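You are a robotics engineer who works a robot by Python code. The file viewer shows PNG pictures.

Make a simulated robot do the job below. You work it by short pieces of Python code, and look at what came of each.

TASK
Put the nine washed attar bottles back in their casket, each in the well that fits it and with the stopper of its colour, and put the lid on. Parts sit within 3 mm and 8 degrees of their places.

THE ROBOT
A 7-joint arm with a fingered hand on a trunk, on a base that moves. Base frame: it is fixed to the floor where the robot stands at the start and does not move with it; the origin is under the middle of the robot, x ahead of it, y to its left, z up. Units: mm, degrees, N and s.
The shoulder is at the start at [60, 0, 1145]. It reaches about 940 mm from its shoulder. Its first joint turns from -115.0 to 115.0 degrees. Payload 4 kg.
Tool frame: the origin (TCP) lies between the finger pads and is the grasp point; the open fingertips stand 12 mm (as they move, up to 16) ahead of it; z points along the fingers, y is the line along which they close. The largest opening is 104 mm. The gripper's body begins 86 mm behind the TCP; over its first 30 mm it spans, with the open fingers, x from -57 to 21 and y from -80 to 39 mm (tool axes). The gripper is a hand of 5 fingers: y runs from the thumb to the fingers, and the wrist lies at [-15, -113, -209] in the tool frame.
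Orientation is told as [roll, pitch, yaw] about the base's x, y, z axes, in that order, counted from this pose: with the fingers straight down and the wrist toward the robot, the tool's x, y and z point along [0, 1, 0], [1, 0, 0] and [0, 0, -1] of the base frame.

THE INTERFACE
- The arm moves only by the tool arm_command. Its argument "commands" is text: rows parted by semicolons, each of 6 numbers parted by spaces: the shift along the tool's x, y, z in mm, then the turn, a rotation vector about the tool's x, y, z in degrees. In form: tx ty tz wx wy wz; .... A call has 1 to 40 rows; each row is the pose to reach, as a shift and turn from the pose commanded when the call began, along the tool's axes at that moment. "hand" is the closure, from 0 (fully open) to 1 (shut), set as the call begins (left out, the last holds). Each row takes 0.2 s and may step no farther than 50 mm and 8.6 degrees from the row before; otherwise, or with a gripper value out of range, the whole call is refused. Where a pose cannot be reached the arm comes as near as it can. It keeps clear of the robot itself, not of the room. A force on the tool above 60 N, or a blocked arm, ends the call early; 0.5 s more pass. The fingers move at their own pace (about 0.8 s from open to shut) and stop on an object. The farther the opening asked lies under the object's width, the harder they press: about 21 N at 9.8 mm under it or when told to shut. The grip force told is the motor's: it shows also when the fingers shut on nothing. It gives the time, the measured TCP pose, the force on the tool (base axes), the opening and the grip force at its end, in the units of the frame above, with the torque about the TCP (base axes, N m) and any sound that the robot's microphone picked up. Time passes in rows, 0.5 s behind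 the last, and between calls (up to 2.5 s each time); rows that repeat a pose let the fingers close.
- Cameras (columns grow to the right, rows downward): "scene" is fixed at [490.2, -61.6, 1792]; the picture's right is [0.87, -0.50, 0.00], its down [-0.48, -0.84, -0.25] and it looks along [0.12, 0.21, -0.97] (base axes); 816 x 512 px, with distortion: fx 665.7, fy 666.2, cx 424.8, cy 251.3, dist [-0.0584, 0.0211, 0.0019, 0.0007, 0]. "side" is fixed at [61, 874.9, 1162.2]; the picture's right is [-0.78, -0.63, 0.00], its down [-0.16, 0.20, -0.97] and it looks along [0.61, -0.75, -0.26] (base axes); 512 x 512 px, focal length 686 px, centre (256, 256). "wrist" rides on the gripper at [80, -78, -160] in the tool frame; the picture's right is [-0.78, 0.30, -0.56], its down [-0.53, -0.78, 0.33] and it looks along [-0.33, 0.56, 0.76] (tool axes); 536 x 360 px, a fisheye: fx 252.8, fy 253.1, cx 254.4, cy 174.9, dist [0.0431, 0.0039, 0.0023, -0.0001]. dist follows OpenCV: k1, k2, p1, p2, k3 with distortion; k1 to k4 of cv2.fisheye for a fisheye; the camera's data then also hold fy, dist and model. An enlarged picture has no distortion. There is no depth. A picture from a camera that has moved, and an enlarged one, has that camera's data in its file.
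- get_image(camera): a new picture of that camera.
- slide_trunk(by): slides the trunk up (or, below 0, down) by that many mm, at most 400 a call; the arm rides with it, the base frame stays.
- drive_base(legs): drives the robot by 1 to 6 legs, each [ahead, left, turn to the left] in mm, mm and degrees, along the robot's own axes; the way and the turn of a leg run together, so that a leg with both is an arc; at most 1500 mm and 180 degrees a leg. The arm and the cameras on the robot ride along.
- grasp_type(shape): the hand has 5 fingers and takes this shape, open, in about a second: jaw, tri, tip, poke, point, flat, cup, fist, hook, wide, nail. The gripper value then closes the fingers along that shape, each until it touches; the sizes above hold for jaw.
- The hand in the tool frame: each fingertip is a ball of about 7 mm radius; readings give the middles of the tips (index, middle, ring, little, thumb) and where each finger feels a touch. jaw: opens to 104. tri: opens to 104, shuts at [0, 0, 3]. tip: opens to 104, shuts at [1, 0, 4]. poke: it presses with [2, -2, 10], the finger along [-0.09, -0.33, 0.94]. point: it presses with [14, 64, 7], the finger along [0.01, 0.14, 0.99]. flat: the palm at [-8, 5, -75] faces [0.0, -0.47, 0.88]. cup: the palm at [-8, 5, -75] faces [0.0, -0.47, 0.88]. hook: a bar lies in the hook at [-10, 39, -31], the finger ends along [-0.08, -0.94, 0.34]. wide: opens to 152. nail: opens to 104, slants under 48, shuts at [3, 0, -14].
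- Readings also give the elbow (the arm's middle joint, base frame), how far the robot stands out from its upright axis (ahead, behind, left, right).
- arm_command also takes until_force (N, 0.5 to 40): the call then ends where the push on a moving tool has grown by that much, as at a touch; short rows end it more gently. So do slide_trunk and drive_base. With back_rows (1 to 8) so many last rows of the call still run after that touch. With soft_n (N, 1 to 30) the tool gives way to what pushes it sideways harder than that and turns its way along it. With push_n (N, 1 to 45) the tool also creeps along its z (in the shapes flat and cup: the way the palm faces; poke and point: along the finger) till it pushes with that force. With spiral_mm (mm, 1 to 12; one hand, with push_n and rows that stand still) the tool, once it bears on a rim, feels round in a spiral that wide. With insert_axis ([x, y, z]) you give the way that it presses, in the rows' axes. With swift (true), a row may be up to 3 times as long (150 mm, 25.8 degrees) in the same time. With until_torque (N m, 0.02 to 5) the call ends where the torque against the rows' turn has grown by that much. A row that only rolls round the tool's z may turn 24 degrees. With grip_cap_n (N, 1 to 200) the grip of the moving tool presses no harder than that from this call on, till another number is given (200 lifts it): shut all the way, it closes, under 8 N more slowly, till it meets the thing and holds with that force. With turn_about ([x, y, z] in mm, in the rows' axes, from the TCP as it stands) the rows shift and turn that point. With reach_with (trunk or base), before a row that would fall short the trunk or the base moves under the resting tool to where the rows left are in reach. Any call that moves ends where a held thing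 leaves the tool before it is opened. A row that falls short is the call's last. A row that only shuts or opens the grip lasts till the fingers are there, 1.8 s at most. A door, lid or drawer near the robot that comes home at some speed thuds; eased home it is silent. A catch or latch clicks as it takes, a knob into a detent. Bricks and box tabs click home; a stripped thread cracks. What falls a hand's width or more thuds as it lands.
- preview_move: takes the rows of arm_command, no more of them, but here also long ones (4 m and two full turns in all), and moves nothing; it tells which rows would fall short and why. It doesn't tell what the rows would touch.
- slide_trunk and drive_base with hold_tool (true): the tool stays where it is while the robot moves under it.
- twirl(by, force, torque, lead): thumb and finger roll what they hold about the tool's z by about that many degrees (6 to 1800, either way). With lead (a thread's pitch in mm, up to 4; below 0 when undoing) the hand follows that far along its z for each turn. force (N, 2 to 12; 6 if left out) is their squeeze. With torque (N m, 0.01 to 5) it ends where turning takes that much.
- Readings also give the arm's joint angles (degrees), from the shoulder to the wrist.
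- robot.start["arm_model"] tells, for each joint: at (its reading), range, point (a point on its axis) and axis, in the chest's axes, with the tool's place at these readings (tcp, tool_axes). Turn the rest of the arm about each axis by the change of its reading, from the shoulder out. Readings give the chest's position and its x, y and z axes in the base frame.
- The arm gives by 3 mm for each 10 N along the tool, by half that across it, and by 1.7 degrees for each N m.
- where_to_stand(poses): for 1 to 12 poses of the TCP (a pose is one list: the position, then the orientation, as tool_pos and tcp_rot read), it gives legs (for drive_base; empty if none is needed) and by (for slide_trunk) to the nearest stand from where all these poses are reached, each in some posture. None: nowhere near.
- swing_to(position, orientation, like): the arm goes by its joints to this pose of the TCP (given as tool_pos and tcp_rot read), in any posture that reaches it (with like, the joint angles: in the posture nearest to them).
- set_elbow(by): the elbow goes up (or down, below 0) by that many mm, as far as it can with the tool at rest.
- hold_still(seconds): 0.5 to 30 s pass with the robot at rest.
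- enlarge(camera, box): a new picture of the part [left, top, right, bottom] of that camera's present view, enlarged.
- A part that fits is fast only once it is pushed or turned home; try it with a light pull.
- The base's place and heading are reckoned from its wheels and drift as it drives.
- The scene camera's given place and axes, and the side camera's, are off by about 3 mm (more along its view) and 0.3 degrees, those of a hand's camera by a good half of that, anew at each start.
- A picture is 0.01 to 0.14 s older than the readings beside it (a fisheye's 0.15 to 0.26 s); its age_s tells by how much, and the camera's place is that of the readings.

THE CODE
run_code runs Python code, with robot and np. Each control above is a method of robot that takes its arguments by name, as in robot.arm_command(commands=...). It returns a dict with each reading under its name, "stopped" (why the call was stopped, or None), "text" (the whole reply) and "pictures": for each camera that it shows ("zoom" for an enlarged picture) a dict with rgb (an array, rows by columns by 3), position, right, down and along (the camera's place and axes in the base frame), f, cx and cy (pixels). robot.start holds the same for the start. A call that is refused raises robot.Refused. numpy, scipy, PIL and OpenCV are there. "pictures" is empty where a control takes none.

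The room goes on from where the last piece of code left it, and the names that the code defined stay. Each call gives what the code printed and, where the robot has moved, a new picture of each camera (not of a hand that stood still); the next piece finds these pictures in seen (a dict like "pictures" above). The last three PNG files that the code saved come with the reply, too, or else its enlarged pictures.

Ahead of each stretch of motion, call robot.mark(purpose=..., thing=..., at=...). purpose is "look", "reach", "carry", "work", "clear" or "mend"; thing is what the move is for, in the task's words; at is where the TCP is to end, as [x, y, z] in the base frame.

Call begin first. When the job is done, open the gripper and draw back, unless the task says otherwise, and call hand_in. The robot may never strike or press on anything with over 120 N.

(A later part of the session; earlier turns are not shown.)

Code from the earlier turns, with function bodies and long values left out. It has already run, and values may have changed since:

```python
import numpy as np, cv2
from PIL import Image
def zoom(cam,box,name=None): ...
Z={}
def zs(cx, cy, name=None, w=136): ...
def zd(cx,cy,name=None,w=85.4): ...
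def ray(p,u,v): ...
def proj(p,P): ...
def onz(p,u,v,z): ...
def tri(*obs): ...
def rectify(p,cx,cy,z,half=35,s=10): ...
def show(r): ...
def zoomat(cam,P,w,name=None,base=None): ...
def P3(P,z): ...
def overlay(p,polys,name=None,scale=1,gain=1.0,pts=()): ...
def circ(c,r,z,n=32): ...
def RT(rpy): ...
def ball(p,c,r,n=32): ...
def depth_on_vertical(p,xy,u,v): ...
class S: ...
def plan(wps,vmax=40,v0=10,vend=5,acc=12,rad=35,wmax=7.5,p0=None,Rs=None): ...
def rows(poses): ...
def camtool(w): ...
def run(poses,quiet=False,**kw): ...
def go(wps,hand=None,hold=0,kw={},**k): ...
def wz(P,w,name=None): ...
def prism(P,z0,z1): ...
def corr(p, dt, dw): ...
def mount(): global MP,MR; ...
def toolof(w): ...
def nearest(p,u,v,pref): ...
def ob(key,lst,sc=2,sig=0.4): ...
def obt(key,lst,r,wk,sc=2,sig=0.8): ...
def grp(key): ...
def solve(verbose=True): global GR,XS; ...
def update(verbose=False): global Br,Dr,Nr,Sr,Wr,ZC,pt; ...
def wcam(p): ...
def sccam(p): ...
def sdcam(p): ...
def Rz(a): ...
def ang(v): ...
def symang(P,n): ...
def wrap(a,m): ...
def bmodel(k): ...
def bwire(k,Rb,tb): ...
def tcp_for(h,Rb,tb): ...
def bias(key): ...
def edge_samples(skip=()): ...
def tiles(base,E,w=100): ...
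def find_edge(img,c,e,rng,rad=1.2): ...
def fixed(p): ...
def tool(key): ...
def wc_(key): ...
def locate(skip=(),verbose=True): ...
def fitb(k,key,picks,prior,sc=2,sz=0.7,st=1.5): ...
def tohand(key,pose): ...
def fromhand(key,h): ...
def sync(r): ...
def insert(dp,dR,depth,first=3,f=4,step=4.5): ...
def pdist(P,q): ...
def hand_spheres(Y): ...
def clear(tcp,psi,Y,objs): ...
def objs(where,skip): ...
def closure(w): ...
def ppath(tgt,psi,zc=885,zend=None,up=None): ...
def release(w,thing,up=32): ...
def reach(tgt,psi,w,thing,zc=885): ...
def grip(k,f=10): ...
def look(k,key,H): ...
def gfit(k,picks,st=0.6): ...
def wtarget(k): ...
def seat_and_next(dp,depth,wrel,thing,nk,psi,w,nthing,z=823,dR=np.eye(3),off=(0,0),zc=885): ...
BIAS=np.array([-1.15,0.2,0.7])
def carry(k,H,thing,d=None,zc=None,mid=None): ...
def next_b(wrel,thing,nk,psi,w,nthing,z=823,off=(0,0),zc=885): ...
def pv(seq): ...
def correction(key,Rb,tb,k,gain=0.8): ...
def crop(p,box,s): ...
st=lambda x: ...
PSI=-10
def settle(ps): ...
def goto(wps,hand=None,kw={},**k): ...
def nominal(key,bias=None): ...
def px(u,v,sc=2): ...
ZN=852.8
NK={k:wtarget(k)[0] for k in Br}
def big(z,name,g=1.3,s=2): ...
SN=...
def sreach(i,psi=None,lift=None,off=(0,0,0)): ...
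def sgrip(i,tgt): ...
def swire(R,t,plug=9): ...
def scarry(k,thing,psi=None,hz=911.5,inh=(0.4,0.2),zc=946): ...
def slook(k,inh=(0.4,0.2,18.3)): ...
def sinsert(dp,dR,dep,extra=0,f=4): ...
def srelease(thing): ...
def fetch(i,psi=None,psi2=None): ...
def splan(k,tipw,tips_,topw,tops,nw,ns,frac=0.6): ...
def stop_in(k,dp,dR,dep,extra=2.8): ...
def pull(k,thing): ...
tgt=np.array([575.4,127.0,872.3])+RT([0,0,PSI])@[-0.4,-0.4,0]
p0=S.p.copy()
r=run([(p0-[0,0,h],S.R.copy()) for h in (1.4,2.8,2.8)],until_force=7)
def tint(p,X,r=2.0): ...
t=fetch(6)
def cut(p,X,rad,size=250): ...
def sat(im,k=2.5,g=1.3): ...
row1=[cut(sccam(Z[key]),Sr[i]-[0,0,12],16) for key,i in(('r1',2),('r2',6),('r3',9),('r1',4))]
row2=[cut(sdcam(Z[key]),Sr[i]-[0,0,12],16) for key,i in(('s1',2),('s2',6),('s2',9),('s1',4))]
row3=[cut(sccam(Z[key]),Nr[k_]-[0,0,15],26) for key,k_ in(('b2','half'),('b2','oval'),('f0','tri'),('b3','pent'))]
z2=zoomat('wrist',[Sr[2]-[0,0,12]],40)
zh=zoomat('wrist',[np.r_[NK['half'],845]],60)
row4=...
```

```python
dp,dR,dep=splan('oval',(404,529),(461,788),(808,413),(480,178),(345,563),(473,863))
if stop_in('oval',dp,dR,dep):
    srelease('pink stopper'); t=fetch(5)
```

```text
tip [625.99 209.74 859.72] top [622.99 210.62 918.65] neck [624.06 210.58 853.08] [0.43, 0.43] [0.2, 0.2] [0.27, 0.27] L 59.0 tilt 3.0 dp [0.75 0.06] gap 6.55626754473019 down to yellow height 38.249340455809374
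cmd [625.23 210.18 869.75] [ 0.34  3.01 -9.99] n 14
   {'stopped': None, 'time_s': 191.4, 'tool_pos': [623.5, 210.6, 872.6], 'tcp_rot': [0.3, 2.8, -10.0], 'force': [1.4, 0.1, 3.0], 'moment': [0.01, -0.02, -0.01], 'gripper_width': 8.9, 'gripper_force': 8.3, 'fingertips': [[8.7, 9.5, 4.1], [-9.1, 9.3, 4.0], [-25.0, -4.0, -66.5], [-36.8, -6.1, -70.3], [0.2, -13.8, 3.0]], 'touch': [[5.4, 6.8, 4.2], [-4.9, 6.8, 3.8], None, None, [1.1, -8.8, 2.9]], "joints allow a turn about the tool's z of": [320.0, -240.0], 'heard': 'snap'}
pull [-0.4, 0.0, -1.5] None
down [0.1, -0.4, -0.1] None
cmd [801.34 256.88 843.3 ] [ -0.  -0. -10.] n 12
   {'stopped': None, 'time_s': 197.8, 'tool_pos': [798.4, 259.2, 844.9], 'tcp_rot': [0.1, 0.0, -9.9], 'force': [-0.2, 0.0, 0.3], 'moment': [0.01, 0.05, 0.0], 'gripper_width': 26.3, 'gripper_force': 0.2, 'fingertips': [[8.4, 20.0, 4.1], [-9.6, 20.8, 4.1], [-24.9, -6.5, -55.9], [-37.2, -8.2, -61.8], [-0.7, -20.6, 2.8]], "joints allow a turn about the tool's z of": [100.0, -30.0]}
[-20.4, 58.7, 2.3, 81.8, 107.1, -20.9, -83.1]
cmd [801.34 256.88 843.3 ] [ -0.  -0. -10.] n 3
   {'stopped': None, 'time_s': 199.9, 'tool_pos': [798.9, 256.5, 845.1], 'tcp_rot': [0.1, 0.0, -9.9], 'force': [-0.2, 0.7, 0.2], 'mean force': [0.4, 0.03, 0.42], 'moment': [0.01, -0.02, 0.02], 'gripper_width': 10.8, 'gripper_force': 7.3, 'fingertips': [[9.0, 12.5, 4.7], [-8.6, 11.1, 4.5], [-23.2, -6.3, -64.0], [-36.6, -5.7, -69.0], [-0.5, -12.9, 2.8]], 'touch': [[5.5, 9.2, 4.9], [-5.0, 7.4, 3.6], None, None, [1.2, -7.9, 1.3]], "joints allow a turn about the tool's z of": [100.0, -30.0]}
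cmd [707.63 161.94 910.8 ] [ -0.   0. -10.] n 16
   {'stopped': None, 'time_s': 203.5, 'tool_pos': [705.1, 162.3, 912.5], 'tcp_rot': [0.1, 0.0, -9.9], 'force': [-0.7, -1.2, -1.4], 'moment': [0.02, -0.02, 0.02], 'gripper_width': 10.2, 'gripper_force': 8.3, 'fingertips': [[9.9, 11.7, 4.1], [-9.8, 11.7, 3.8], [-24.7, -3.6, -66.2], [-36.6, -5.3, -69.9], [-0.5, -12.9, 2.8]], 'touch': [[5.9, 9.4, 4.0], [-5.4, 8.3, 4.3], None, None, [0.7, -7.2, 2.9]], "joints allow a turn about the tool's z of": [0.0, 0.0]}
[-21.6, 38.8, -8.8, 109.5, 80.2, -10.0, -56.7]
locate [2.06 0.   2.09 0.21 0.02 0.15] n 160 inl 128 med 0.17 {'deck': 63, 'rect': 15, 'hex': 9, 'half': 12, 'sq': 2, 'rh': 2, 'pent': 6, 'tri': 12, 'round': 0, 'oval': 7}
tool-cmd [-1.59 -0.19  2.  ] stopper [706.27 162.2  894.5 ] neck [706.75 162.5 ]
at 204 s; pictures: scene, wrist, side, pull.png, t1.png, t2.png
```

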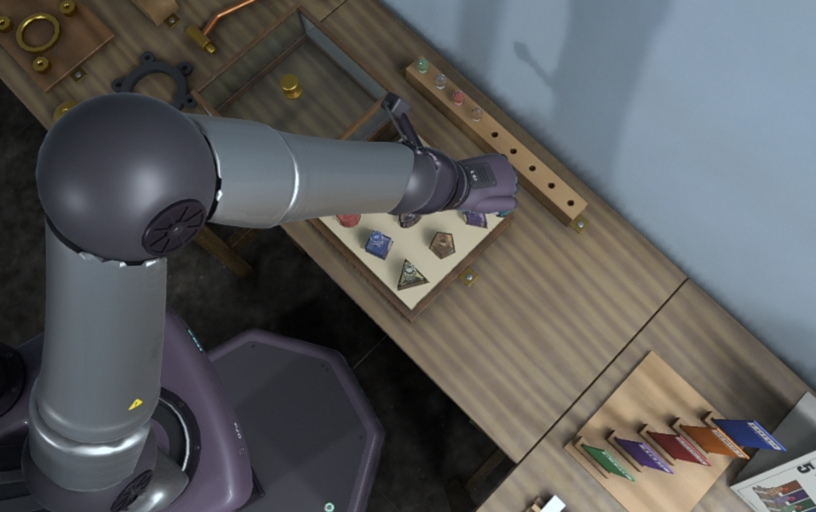

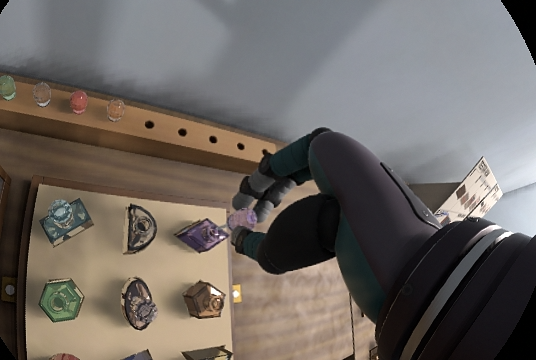

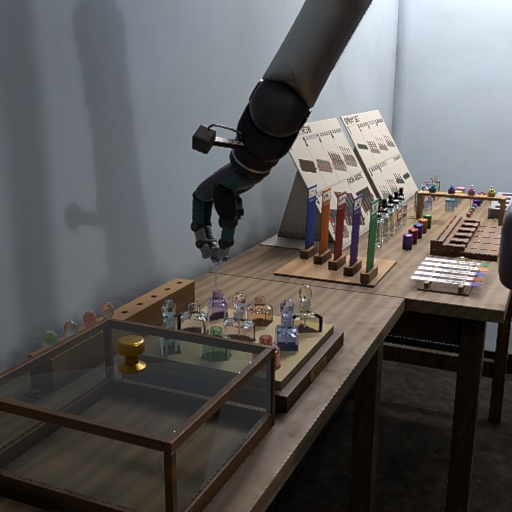

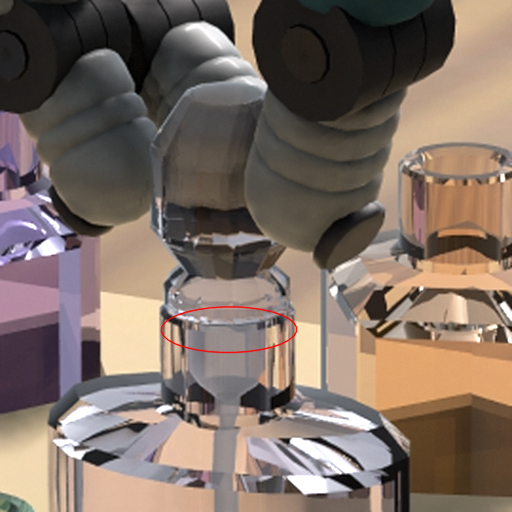

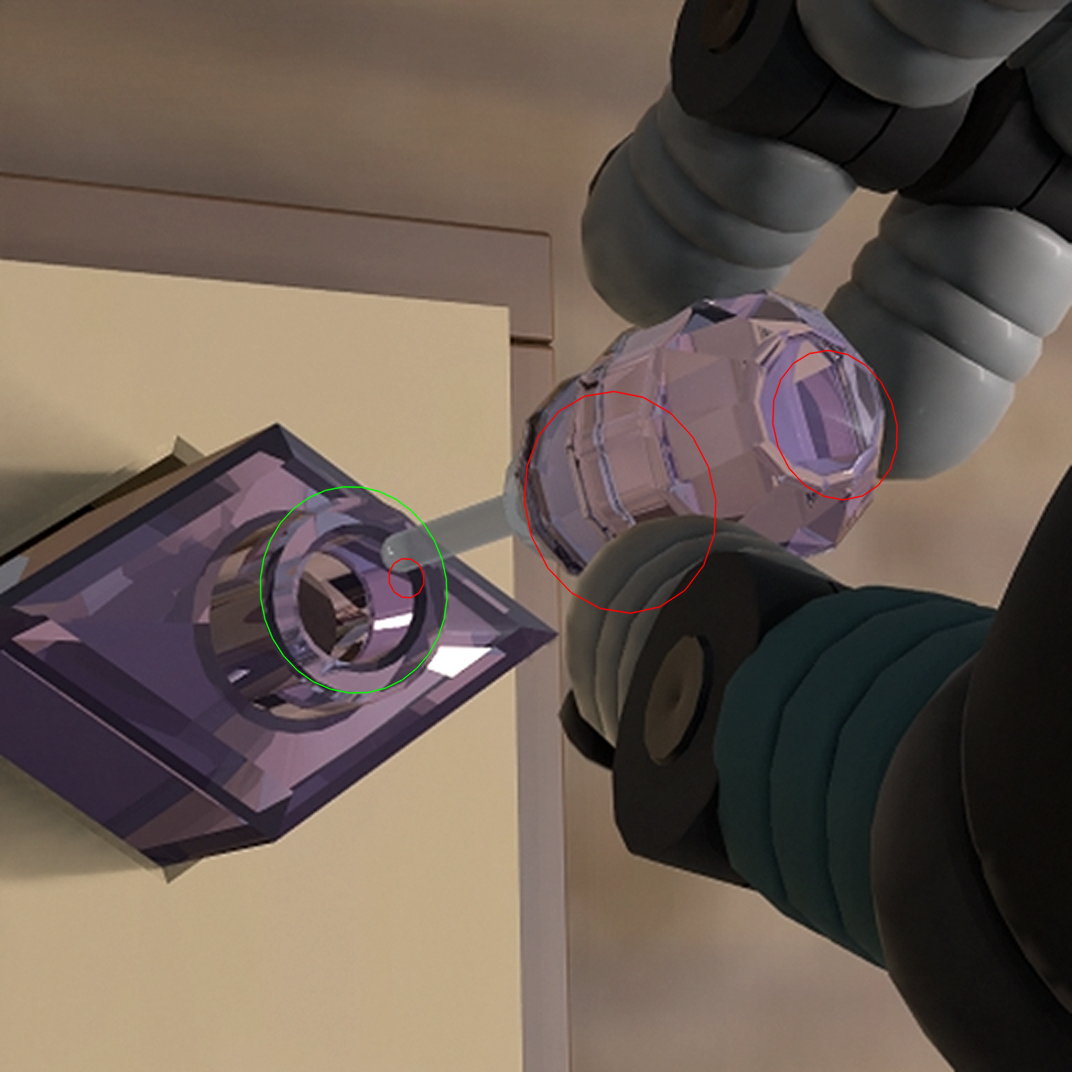

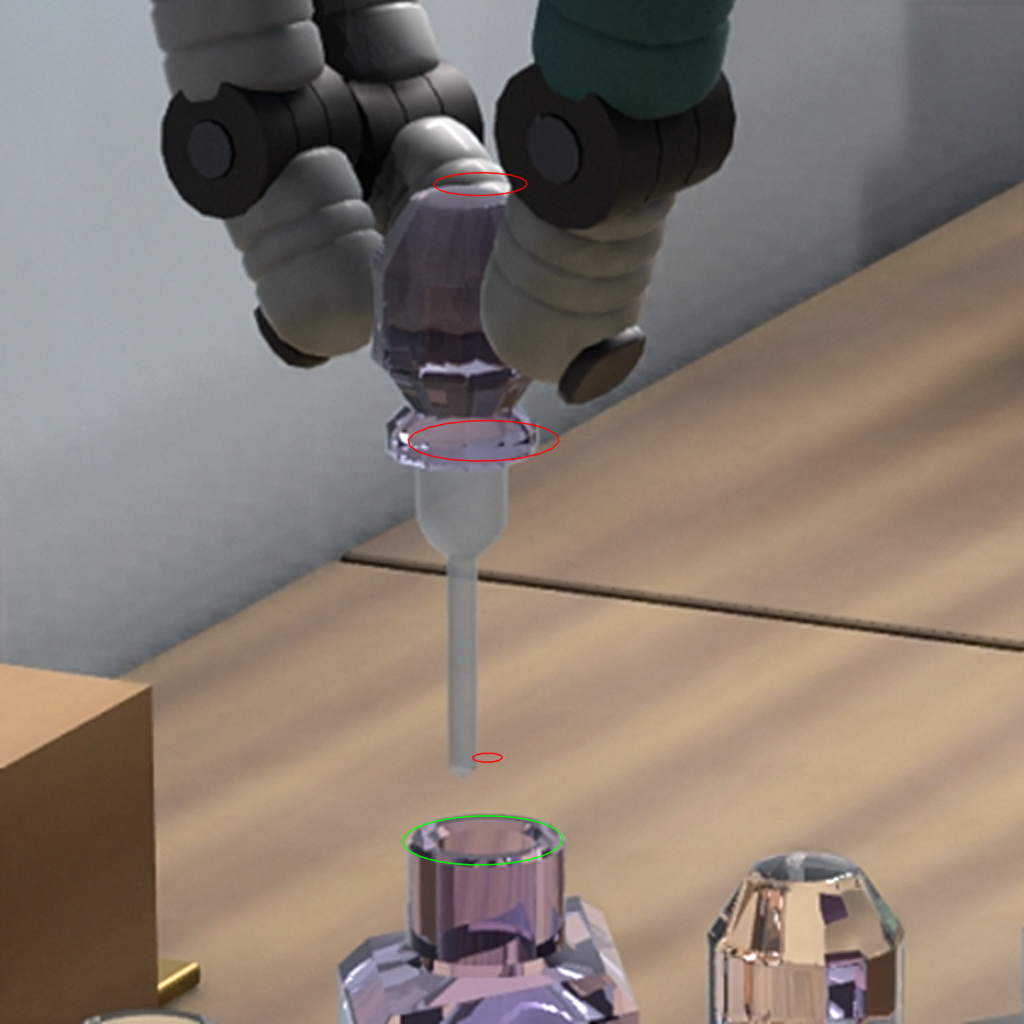

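```python
dp,dR,dep=splan('rh',(400,553),(463,764),(822,404),(462,195),(354,598),(485,841))
if stop_in('rh',dp,dR,dep):
    srelease('purple stopper'); t=fetch(4)
```

```text
tip [708.14 163.33 860.77] top [707.48 163.27 919.72] neck [706.12 162.56 852.88] [0.29, 0.29] [0.2, 0.2] [0.21, 0.21] L 59.0 tilt 0.6 dp [-1.45 -0.73] gap 7.867723285501938 down to yellow height 39.302578049438125
cmd [706.18 161.21 868.7 ] [ -0.17   0.63 -10.  ] n 14
   {'stopped': None, 'time_s': 206.5, 'tool_pos': [703.3, 160.9, 872.1], 'tcp_rot': [-0.3, 0.7, -9.9], 'force': [-1.2, 0.0, 4.0], 'moment': [0.01, 0.02, 0.01], 'gripper_width': 10.5, 'gripper_force': 7.9, 'fingertips': [[9.4, 11.3, 3.4], [-9.2, 11.6, 3.6], [-24.7, -3.6, -66.2], [-36.6, -5.3, -69.9], [-0.5, -12.9, 2.8]], 'touch': [[5.6, 8.0, 4.5], [-4.3, 8.9, 3.4], None, None, [0.4, -8.0, 3.3]], "joints allow a turn about the tool's z of": [320.0, -220.0], 'heard': 'snap'}
pull [0.0, 0.0, -0.5] None
down [0.4, -0.2, 1.4] None
cmd [791.84 295.3  843.3 ] [ -0.   0. -10.] n 11
   {'stopped': None, 'time_s': 212.9, 'tool_pos': [790.1, 295.0, 845.5], 'tcp_rot': [-0.1, 0.2, -9.9], 'force': [0.0, 0.1, -0.1], 'moment': [-0.01, 0.01, 0.01], 'gripper_width': 26.6, 'gripper_force': 0.1, 'fingertips': [[7.7, 20.2, 3.9], [-8.6, 19.1, 2.8], [-25.6, -7.8, -55.0], [-35.5, -8.1, -61.8], [0.3, -21.0, 3.4]], "joints allow a turn about the tool's z of": [90.0, -30.0]}
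[-24.7, 59.6, 2.1, 79.9, 110.7, -23.7, -83.5]
cmd [791.84 295.3  843.3 ] [ -0.   0. -10.] n 3
   {'stopped': None, 'time_s': 214.6, 'tool_pos': [789.5, 296.1, 844.7], 'tcp_rot': [-0.1, 0.2, -9.9], 'force': [0.7, 1.0, -0.4], 'mean force': [0.39, -0.01, 0.24], 'moment': [-0.02, -0.02, 0.03], 'gripper_width': 10.3, 'gripper_force': 5.9, 'fingertips': [[9.1, 13.1, 4.0], [-7.5, 9.7, 3.4], [-25.2, -6.8, -60.2], [-36.1, -7.5, -65.6], [0.2, -14.5, 3.8]], 'touch': [[6.8, 8.3, 4.6], [-4.6, 5.8, 4.0], None, None, [0.6, -7.8, 2.9]], "joints allow a turn about the tool's z of": [90.0, -30.0]}
cmd [642.23 144.38 910.8 ] [  0.   0. -10.] n 18
   {'stopped': None, 'time_s': 218.5, 'tool_pos': [640.7, 144.0, 911.5], 'tcp_rot': [-0.1, 0.2, -9.9], 'force': [0.7, -0.3, -0.3], 'moment': [0.02, 0.0, -0.04], 'gripper_width': 10.7, 'gripper_force': 5.4, 'fingertips': [[9.1, 13.1, 4.0], [-8.9, 10.1, 3.5], [-25.4, -4.0, -65.8], [-36.7, -6.4, -70.0], [0.2, -14.5, 3.8]], 'touch': [[6.5, 8.9, 4.3], [-5.4, 6.6, 3.2], None, None, [0.6, -7.9, 2.7]], "joints allow a turn about the tool's z of": [320.0, -240.0]}
[-13.9, 32.6, 0.3, 122.4, 57.2, -17.1, -36.5]
locate [ 2.98 -0.25  2.07 -0.02  0.47  0.18] n 216 inl 170 med 0.24 {'deck': 76, 'rect': 12, 'hex': 12, 'half': 13, 'sq': 4, 'rh': 11, 'pent': 7, 'tri': 24, 'round': 4, 'oval': 7}
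tool-cmd [-0.64 -0.7   2.51] stopper [641.66 144.04 895.01] neck [641.35 144.94]
at 218 s; pictures: scene, wrist, side, pull.png, t1.png, t2.png
```

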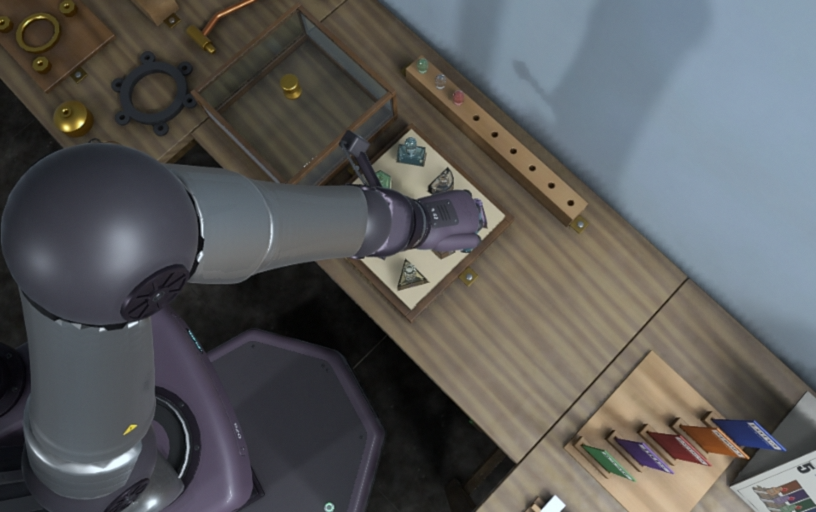

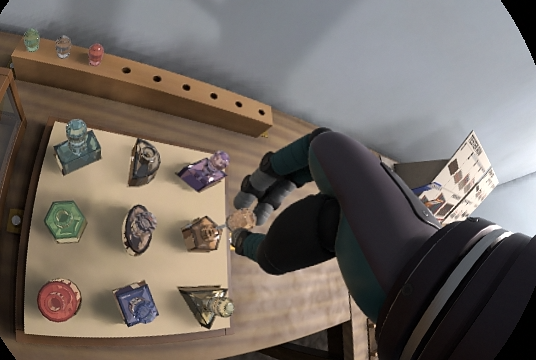

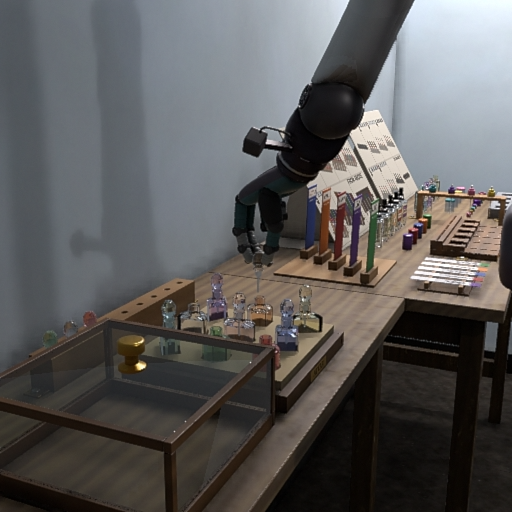

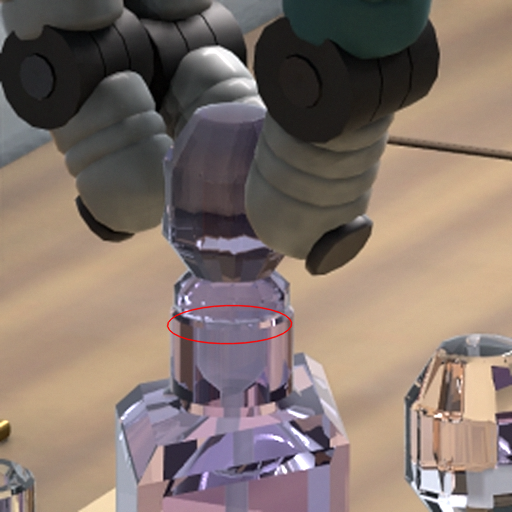

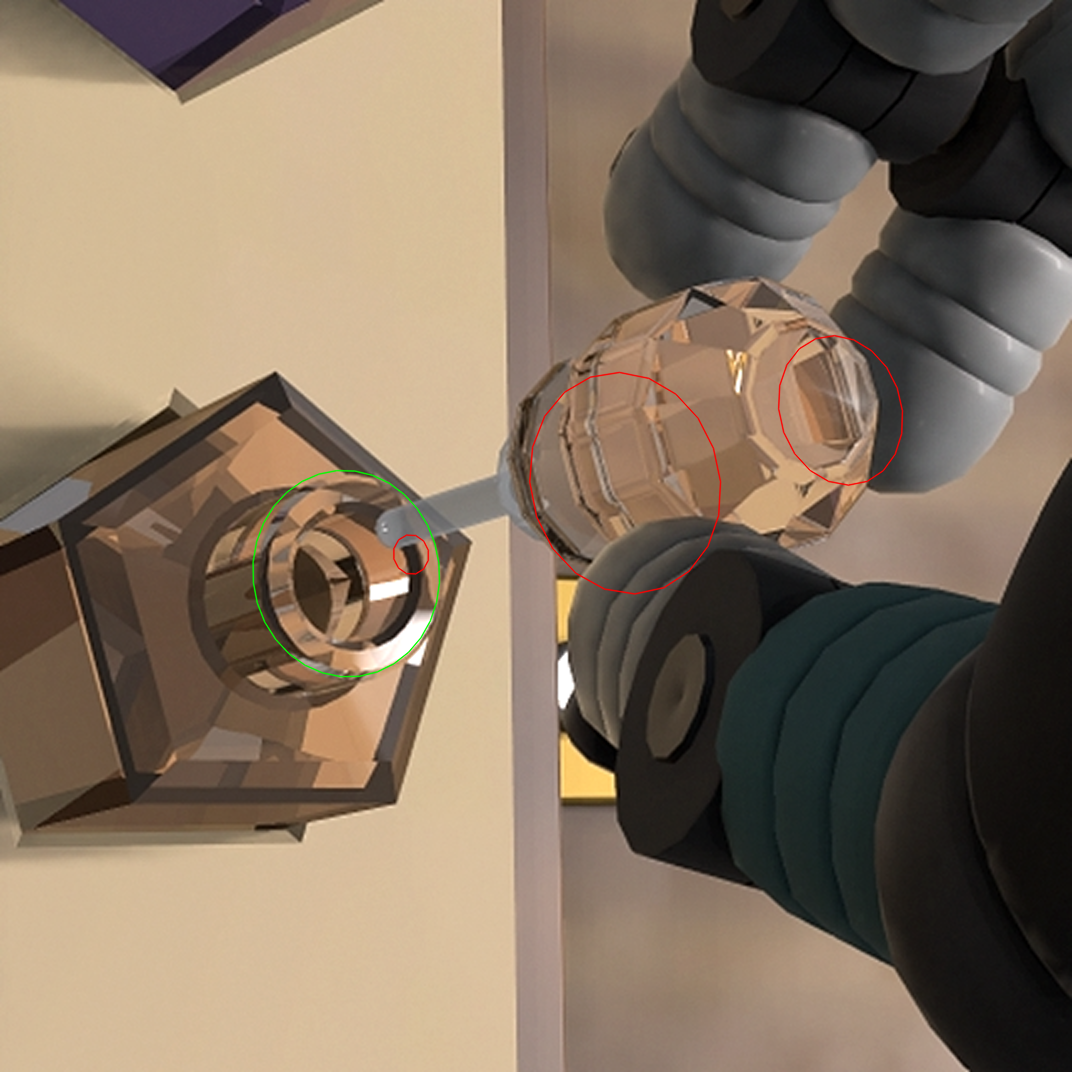

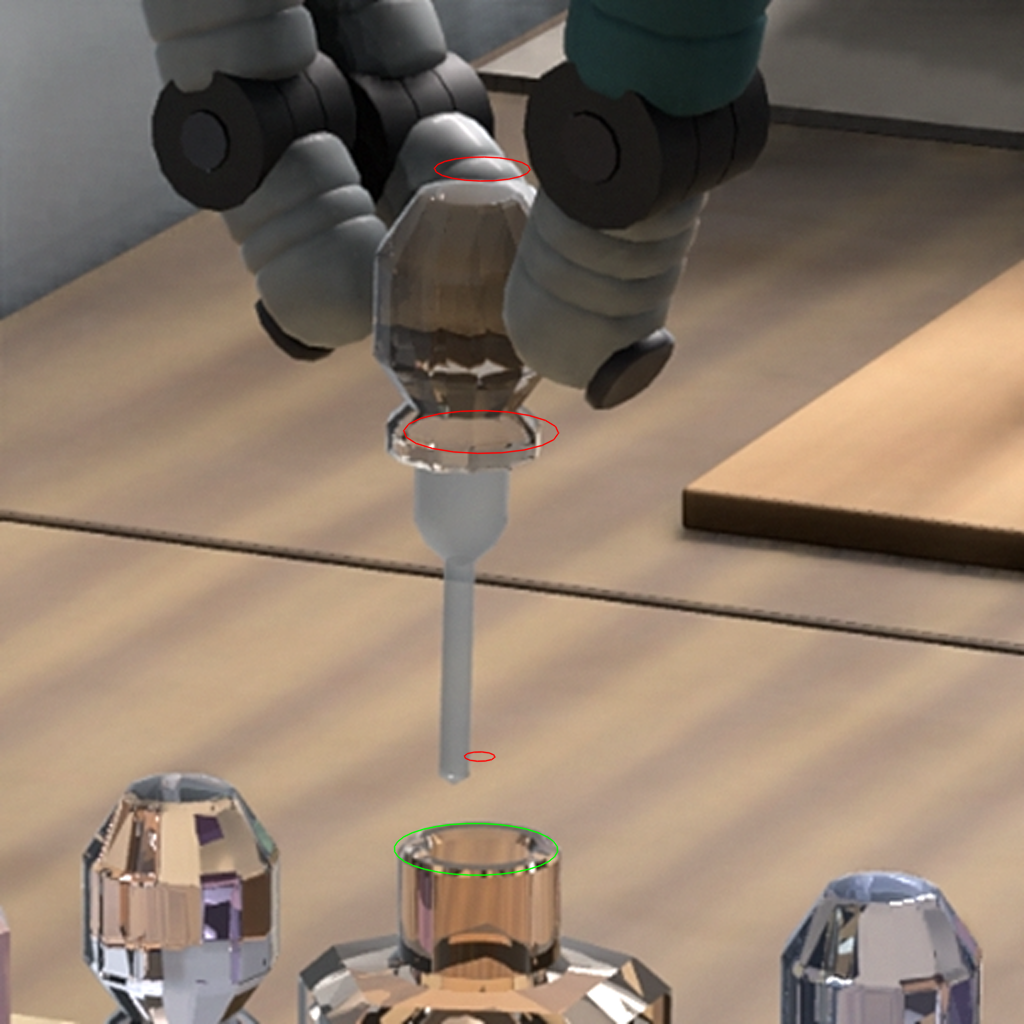

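```python
dp,dR,dep=splan('pent',(394,527),(455,772),(815,392),(468,191),(347,577),(480,848))
if stop_in('pent',dp,dR,dep):
    srelease('amber stopper'); t=fetch(3)
```

```text
tip [643.39 145.68 860.48] top [642.47 145.36 919.24] neck [640.88 144.94 853.  ] [0.01, 0.01] [0.11, 0.11] [0.04, 0.04] L 58.8 tilt 1.0 dp [-1.69 -0.46] gap 7.4440776897143905 down to yellow height 38.81389810021108
cmd [640.54 143.92 869.19] [ -0.47   0.84 -10.  ] n 14
   {'stopped': None, 'time_s': 221.9, 'tool_pos': [640.3, 143.7, 871.3], 'tcp_rot': [-0.4, 0.8, -9.9], 'force': [0.2, -0.5, 4.2], 'moment': [-0.01, 0.0, -0.03], 'gripper_width': 11.0, 'gripper_force': 8.0, 'fingertips': [[8.0, 13.0, 3.4], [-8.9, 10.1, 3.5], [-25.4, -4.0, -65.8], [-36.7, -6.4, -70.0], [-1.1, -12.7, 3.2]], 'touch': [[4.6, 8.9, 3.5], [-4.5, 6.2, 3.8], None, None, [0.7, -8.0, 1.7]], "joints allow a turn about the tool's z of": [320.0, -240.0], 'heard': 'snap'}
pull [-0.4, -0.3, -1.1] None
down [0.7, 0.7, -0.4] None
cmd [781.33 333.93 843.3 ] [ -0.  -0. -10.] n 13
   {'stopped': None, 'time_s': 229.1, 'tool_pos': [778.2, 332.7, 845.9], 'tcp_rot': [-0.2, -0.1, -9.9], 'force': [-0.5, -0.4, 0.5], 'moment': [-0.02, 0.02, 0.0], 'gripper_width': 27.4, 'gripper_force': 0.0, 'fingertips': [[8.3, 19.7, 4.0], [-9.0, 20.5, 4.1], [-25.4, -7.2, -54.6], [-36.3, -7.7, -62.0], [0.4, -21.0, 3.0]], "joints allow a turn about the tool's z of": [80.0, -40.0]}
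[-28.3, 60.5, 3.3, 77.8, 111.9, -27.4, -82.3]
cmd [781.33 333.93 843.3 ] [ -0.  -0. -10.] n 3
   {'stopped': None, 'time_s': 230.8, 'tool_pos': [779.2, 334.2, 844.3], 'tcp_rot': [-0.2, -0.1, -9.9], 'force': [1.4, 1.0, -0.3], 'mean force': [0.19, 0.09, 0.26], 'moment': [-0.03, 0.01, -0.01], 'gripper_width': 11.9, 'gripper_force': 6.2, 'fingertips': [[7.4, 11.7, 4.4], [-9.3, 7.9, 2.9], [-25.3, -7.2, -60.6], [-36.6, -7.2, -66.6], [0.4, -15.1, 3.1]], 'touch': [[4.5, 8.0, 4.8], [-5.4, 5.8, 2.8], None, None, [0.6, -8.8, 2.2]], "joints allow a turn about the tool's z of": [80.0, -40.0]}
cmd [541.22 258.06 910.8 ] [  0.   0. -10.] n 19
   {'stopped': None, 'time_s': 234.8, 'tool_pos': [539.5, 258.6, 911.8], 'tcp_rot': [0.1, 0.2, -9.9], 'force': [-0.2, -1.3, 0.1], 'moment': [0.04, 0.0, 0.01], 'gripper_width': 11.5, 'gripper_force': 6.0, 'fingertips': [[9.0, 11.6, 4.6], [-8.7, 10.2, 3.4], [-25.5, -4.5, -65.7], [-36.9, -4.8, -70.4], [-1.1, -14.2, 2.5]], 'touch': [[5.3, 8.5, 3.9], [-4.7, 6.0, 4.1], None, None, [-0.2, -8.5, 2.5]], "joints allow a turn about the tool's z of": [300.0, -270.0]}
[-41.0, 29.7, 0.0, 129.3, 81.6, -28.0, -36.0]
locate [ 0.6   0.45  2.18 -0.14  0.03  0.07] n 139 inl 90 med 0.25 {'deck': 56, 'rect': 8, 'hex': 8, 'half': 10, 'sq': 0, 'rh': 2, 'pent': 1, 'tri': 0, 'round': 1, 'oval': 4}
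tool-cmd [-2.03  0.65  2.66] stopper [539.43 259.08 895.16] neck [540.34 258.62]
at 235 s; pictures: scene, wrist, side, pull.png, t1.png, t2.png
```

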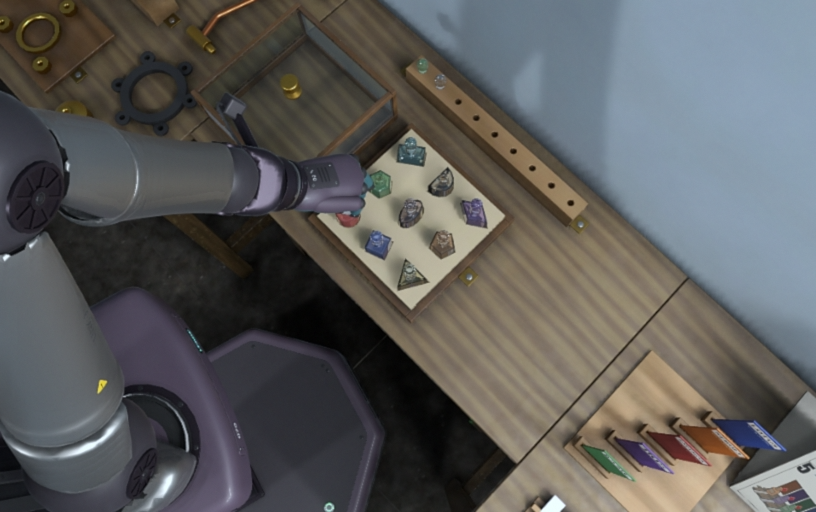

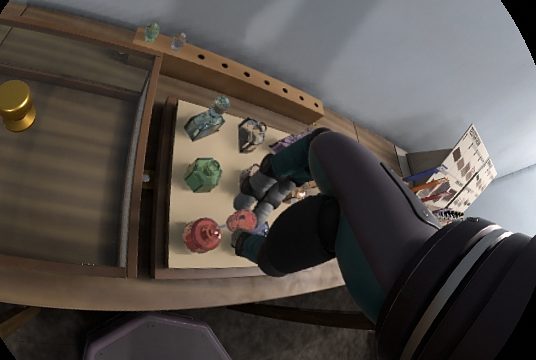

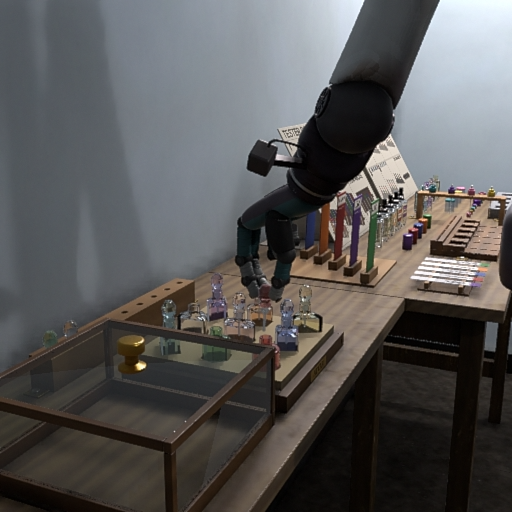

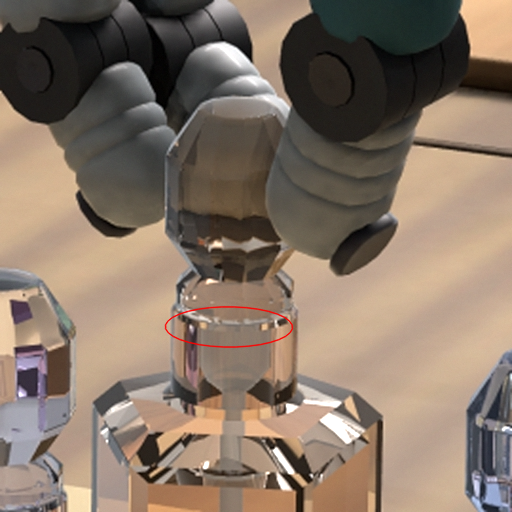

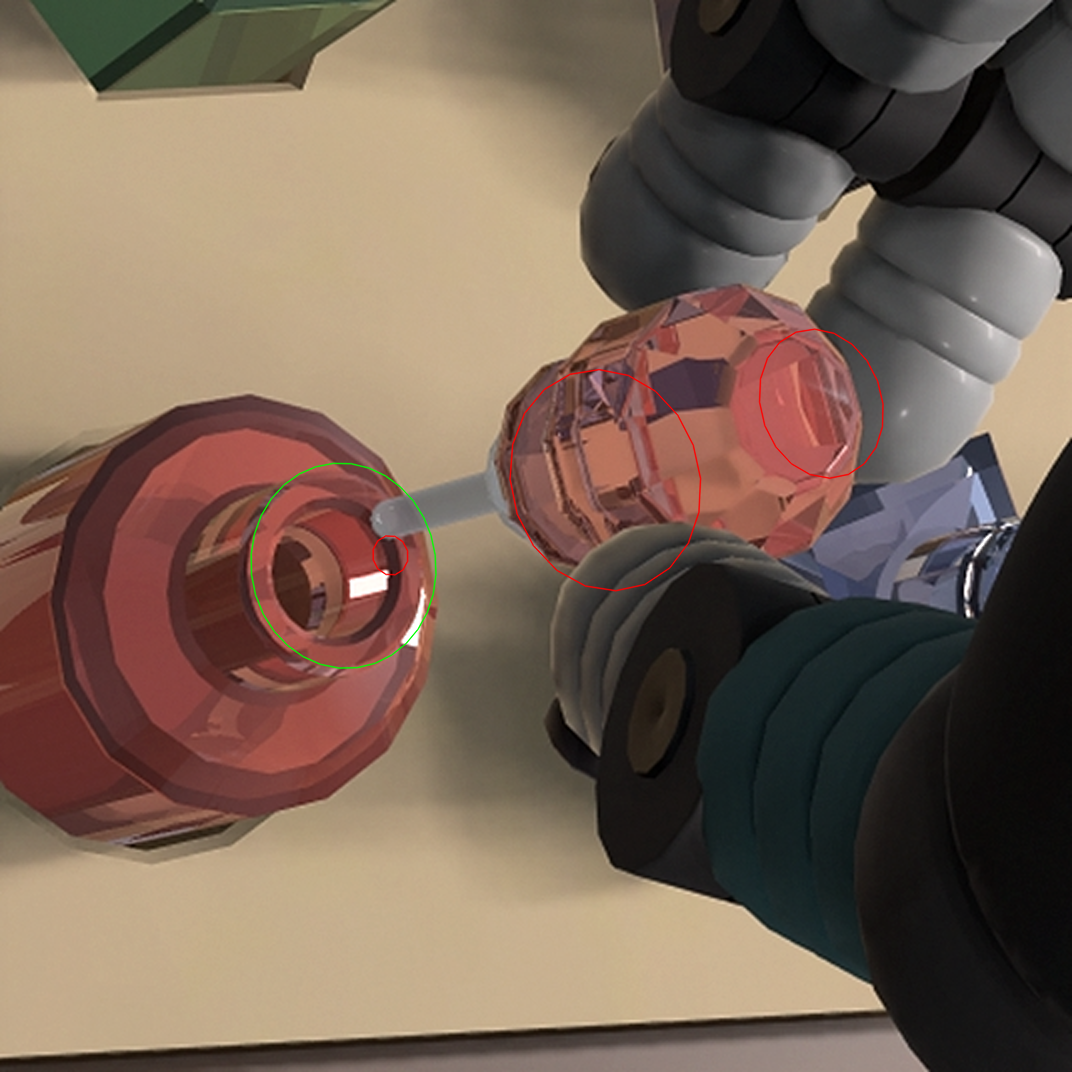

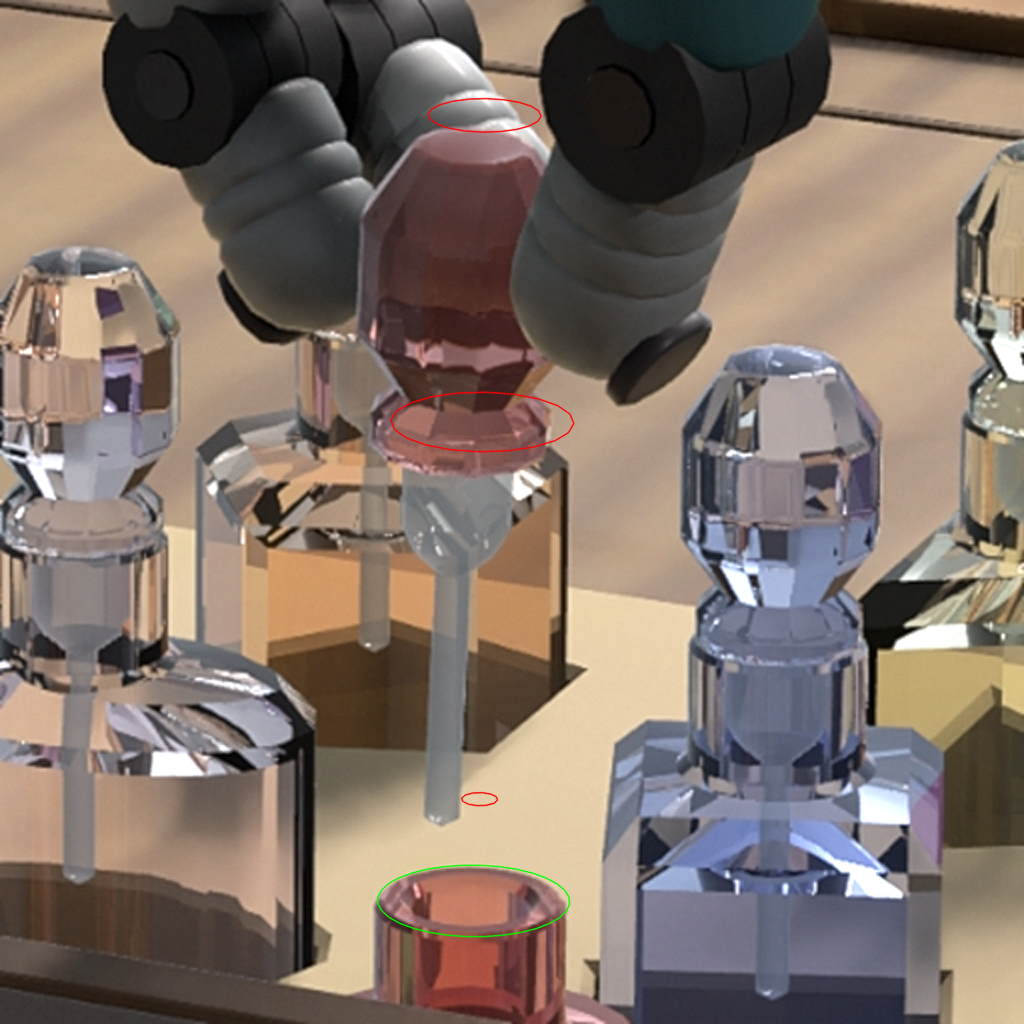

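```python
dp,dR,dep=splan('round',(389,518),(442,814),(795,404),(474,145),(334,575),(470,902))
if stop_in('round',dp,dR,dep):
    srelease('red stopper'); t=fetch(2)
```

```text
tip [542.58 259.66 860.25] top [539.3  260.35 919.26] neck [539.41 259.7  853.25] [0.26, 0.26] [0.15, 0.15] [0.36, 0.36] L 59.1 tilt 3.2 dp [-0.28 -0.57] gap 6.904309041882925 down to yellow height 38.86476784854699
cmd [540.95 257.49 869.14] [  0.1    3.24 -10.  ] n 14
   {'stopped': None, 'time_s': 238.3, 'tool_pos': [540.3, 258.3, 870.6], 'tcp_rot': [0.1, 3.4, -9.8], 'force': [0.5, -1.3, 3.2], 'moment': [0.01, -0.03, 0.0], 'gripper_width': 10.1, 'gripper_force': 8.1, 'fingertips': [[9.0, 11.6, 4.6], [-8.7, 10.2, 3.4], [-25.5, -4.5, -65.7], [-36.9, -4.8, -70.4], [0.1, -14.4, 2.5]], 'touch': [[6.9, 7.5, 4.9], [-5.1, 6.5, 4.3], None, None, [0.7, -8.9, 2.5]], "joints allow a turn about the tool's z of": [300.0, -270.0], 'heard': 'snap'}
pull [0.5, -0.3, -1.0] None
down [0.6, -0.3, 0.8] None
cmd [771.07 372.19 843.3 ] [ -0.  -0. -10.] n 13
   {'stopped': None, 'time_s': 245.4, 'tool_pos': [768.4, 371.5, 845.2], 'tcp_rot': [-0.1, 0.3, -9.8], 'force': [0.3, -0.7, 0.0], 'moment': [-0.02, -0.03, -0.01], 'gripper_width': 26.6, 'gripper_force': 0.0, 'fingertips': [[8.0, 20.1, 4.9], [-8.7, 19.8, 3.8], [-25.1, -6.7, -56.3], [-36.1, -7.4, -62.2], [-0.2, -21.7, 2.4]], "joints allow a turn about the tool's z of": [80.0, -40.0]}
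[-30.0, 62.1, 7.0, 74.6, 112.0, -32.1, -82.0]
cmd [771.07 372.19 843.3 ] [ -0.  -0. -10.] n 3
   {'stopped': None, 'time_s': 247.1, 'tool_pos': [768.3, 371.4, 844.9], 'tcp_rot': [-0.1, 0.3, -9.8], 'force': [-0.5, 0.1, -0.9], 'mean force': [0.26, 0.01, 0.08], 'moment': [0.0, -0.02, 0.0], 'gripper_width': 10.6, 'gripper_force': 5.6, 'fingertips': [[9.5, 13.3, 4.0], [-7.9, 9.4, 2.8], [-24.9, -6.8, -60.4], [-36.0, -8.2, -66.0], [-0.1, -14.2, 2.9]], 'touch': [[7.0, 7.6, 4.1], [-4.2, 4.9, 4.2], None, None, [1.2, -8.2, 2.5]], "joints allow a turn about the tool's z of": [80.0, -40.0]}
cmd [690.04 228.34 910.8 ] [ -0.   0. -10.] n 16
   {'stopped': None, 'time_s': 250.7, 'tool_pos': [687.5, 228.6, 912.5], 'tcp_rot': [-0.1, 0.3, -9.8], 'force': [0.9, 0.2, 0.7], 'moment': [0.01, -0.05, 0.05], 'gripper_width': 8.9, 'gripper_force': 8.2, 'fingertips': [[8.2, 13.9, 4.0], [-9.3, 7.8, 2.8], [-25.2, -4.2, -65.5], [-36.8, -6.0, -69.7], [-0.1, -13.3, 2.8]], 'touch': [[6.9, 9.2, 4.6], [-5.4, 6.1, 4.6], None, None, [1.5, -8.1, 3.9]], "joints allow a turn about the tool's z of": [310.0, -230.0]}
[-27.4, 38.9, -4.1, 108.4, 94.6, -17.5, -65.0]
locate [ 1.28 -0.9   0.37  0.04 -0.06  0.13] n 160 inl 118 med 0.17 {'deck': 50, 'rect': 12, 'hex': 8, 'half': 14, 'sq': 3, 'rh': 0, 'pent': 10, 'tri': 13, 'round': 1, 'oval': 7}
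tool-cmd [-2.2   0.31  1.59] stopper [688.02 229.03 894.09] neck [689.16 228.9 ]
at 251 s; pictures: scene, wrist, side, pull.png, t1.png, t2.png
```

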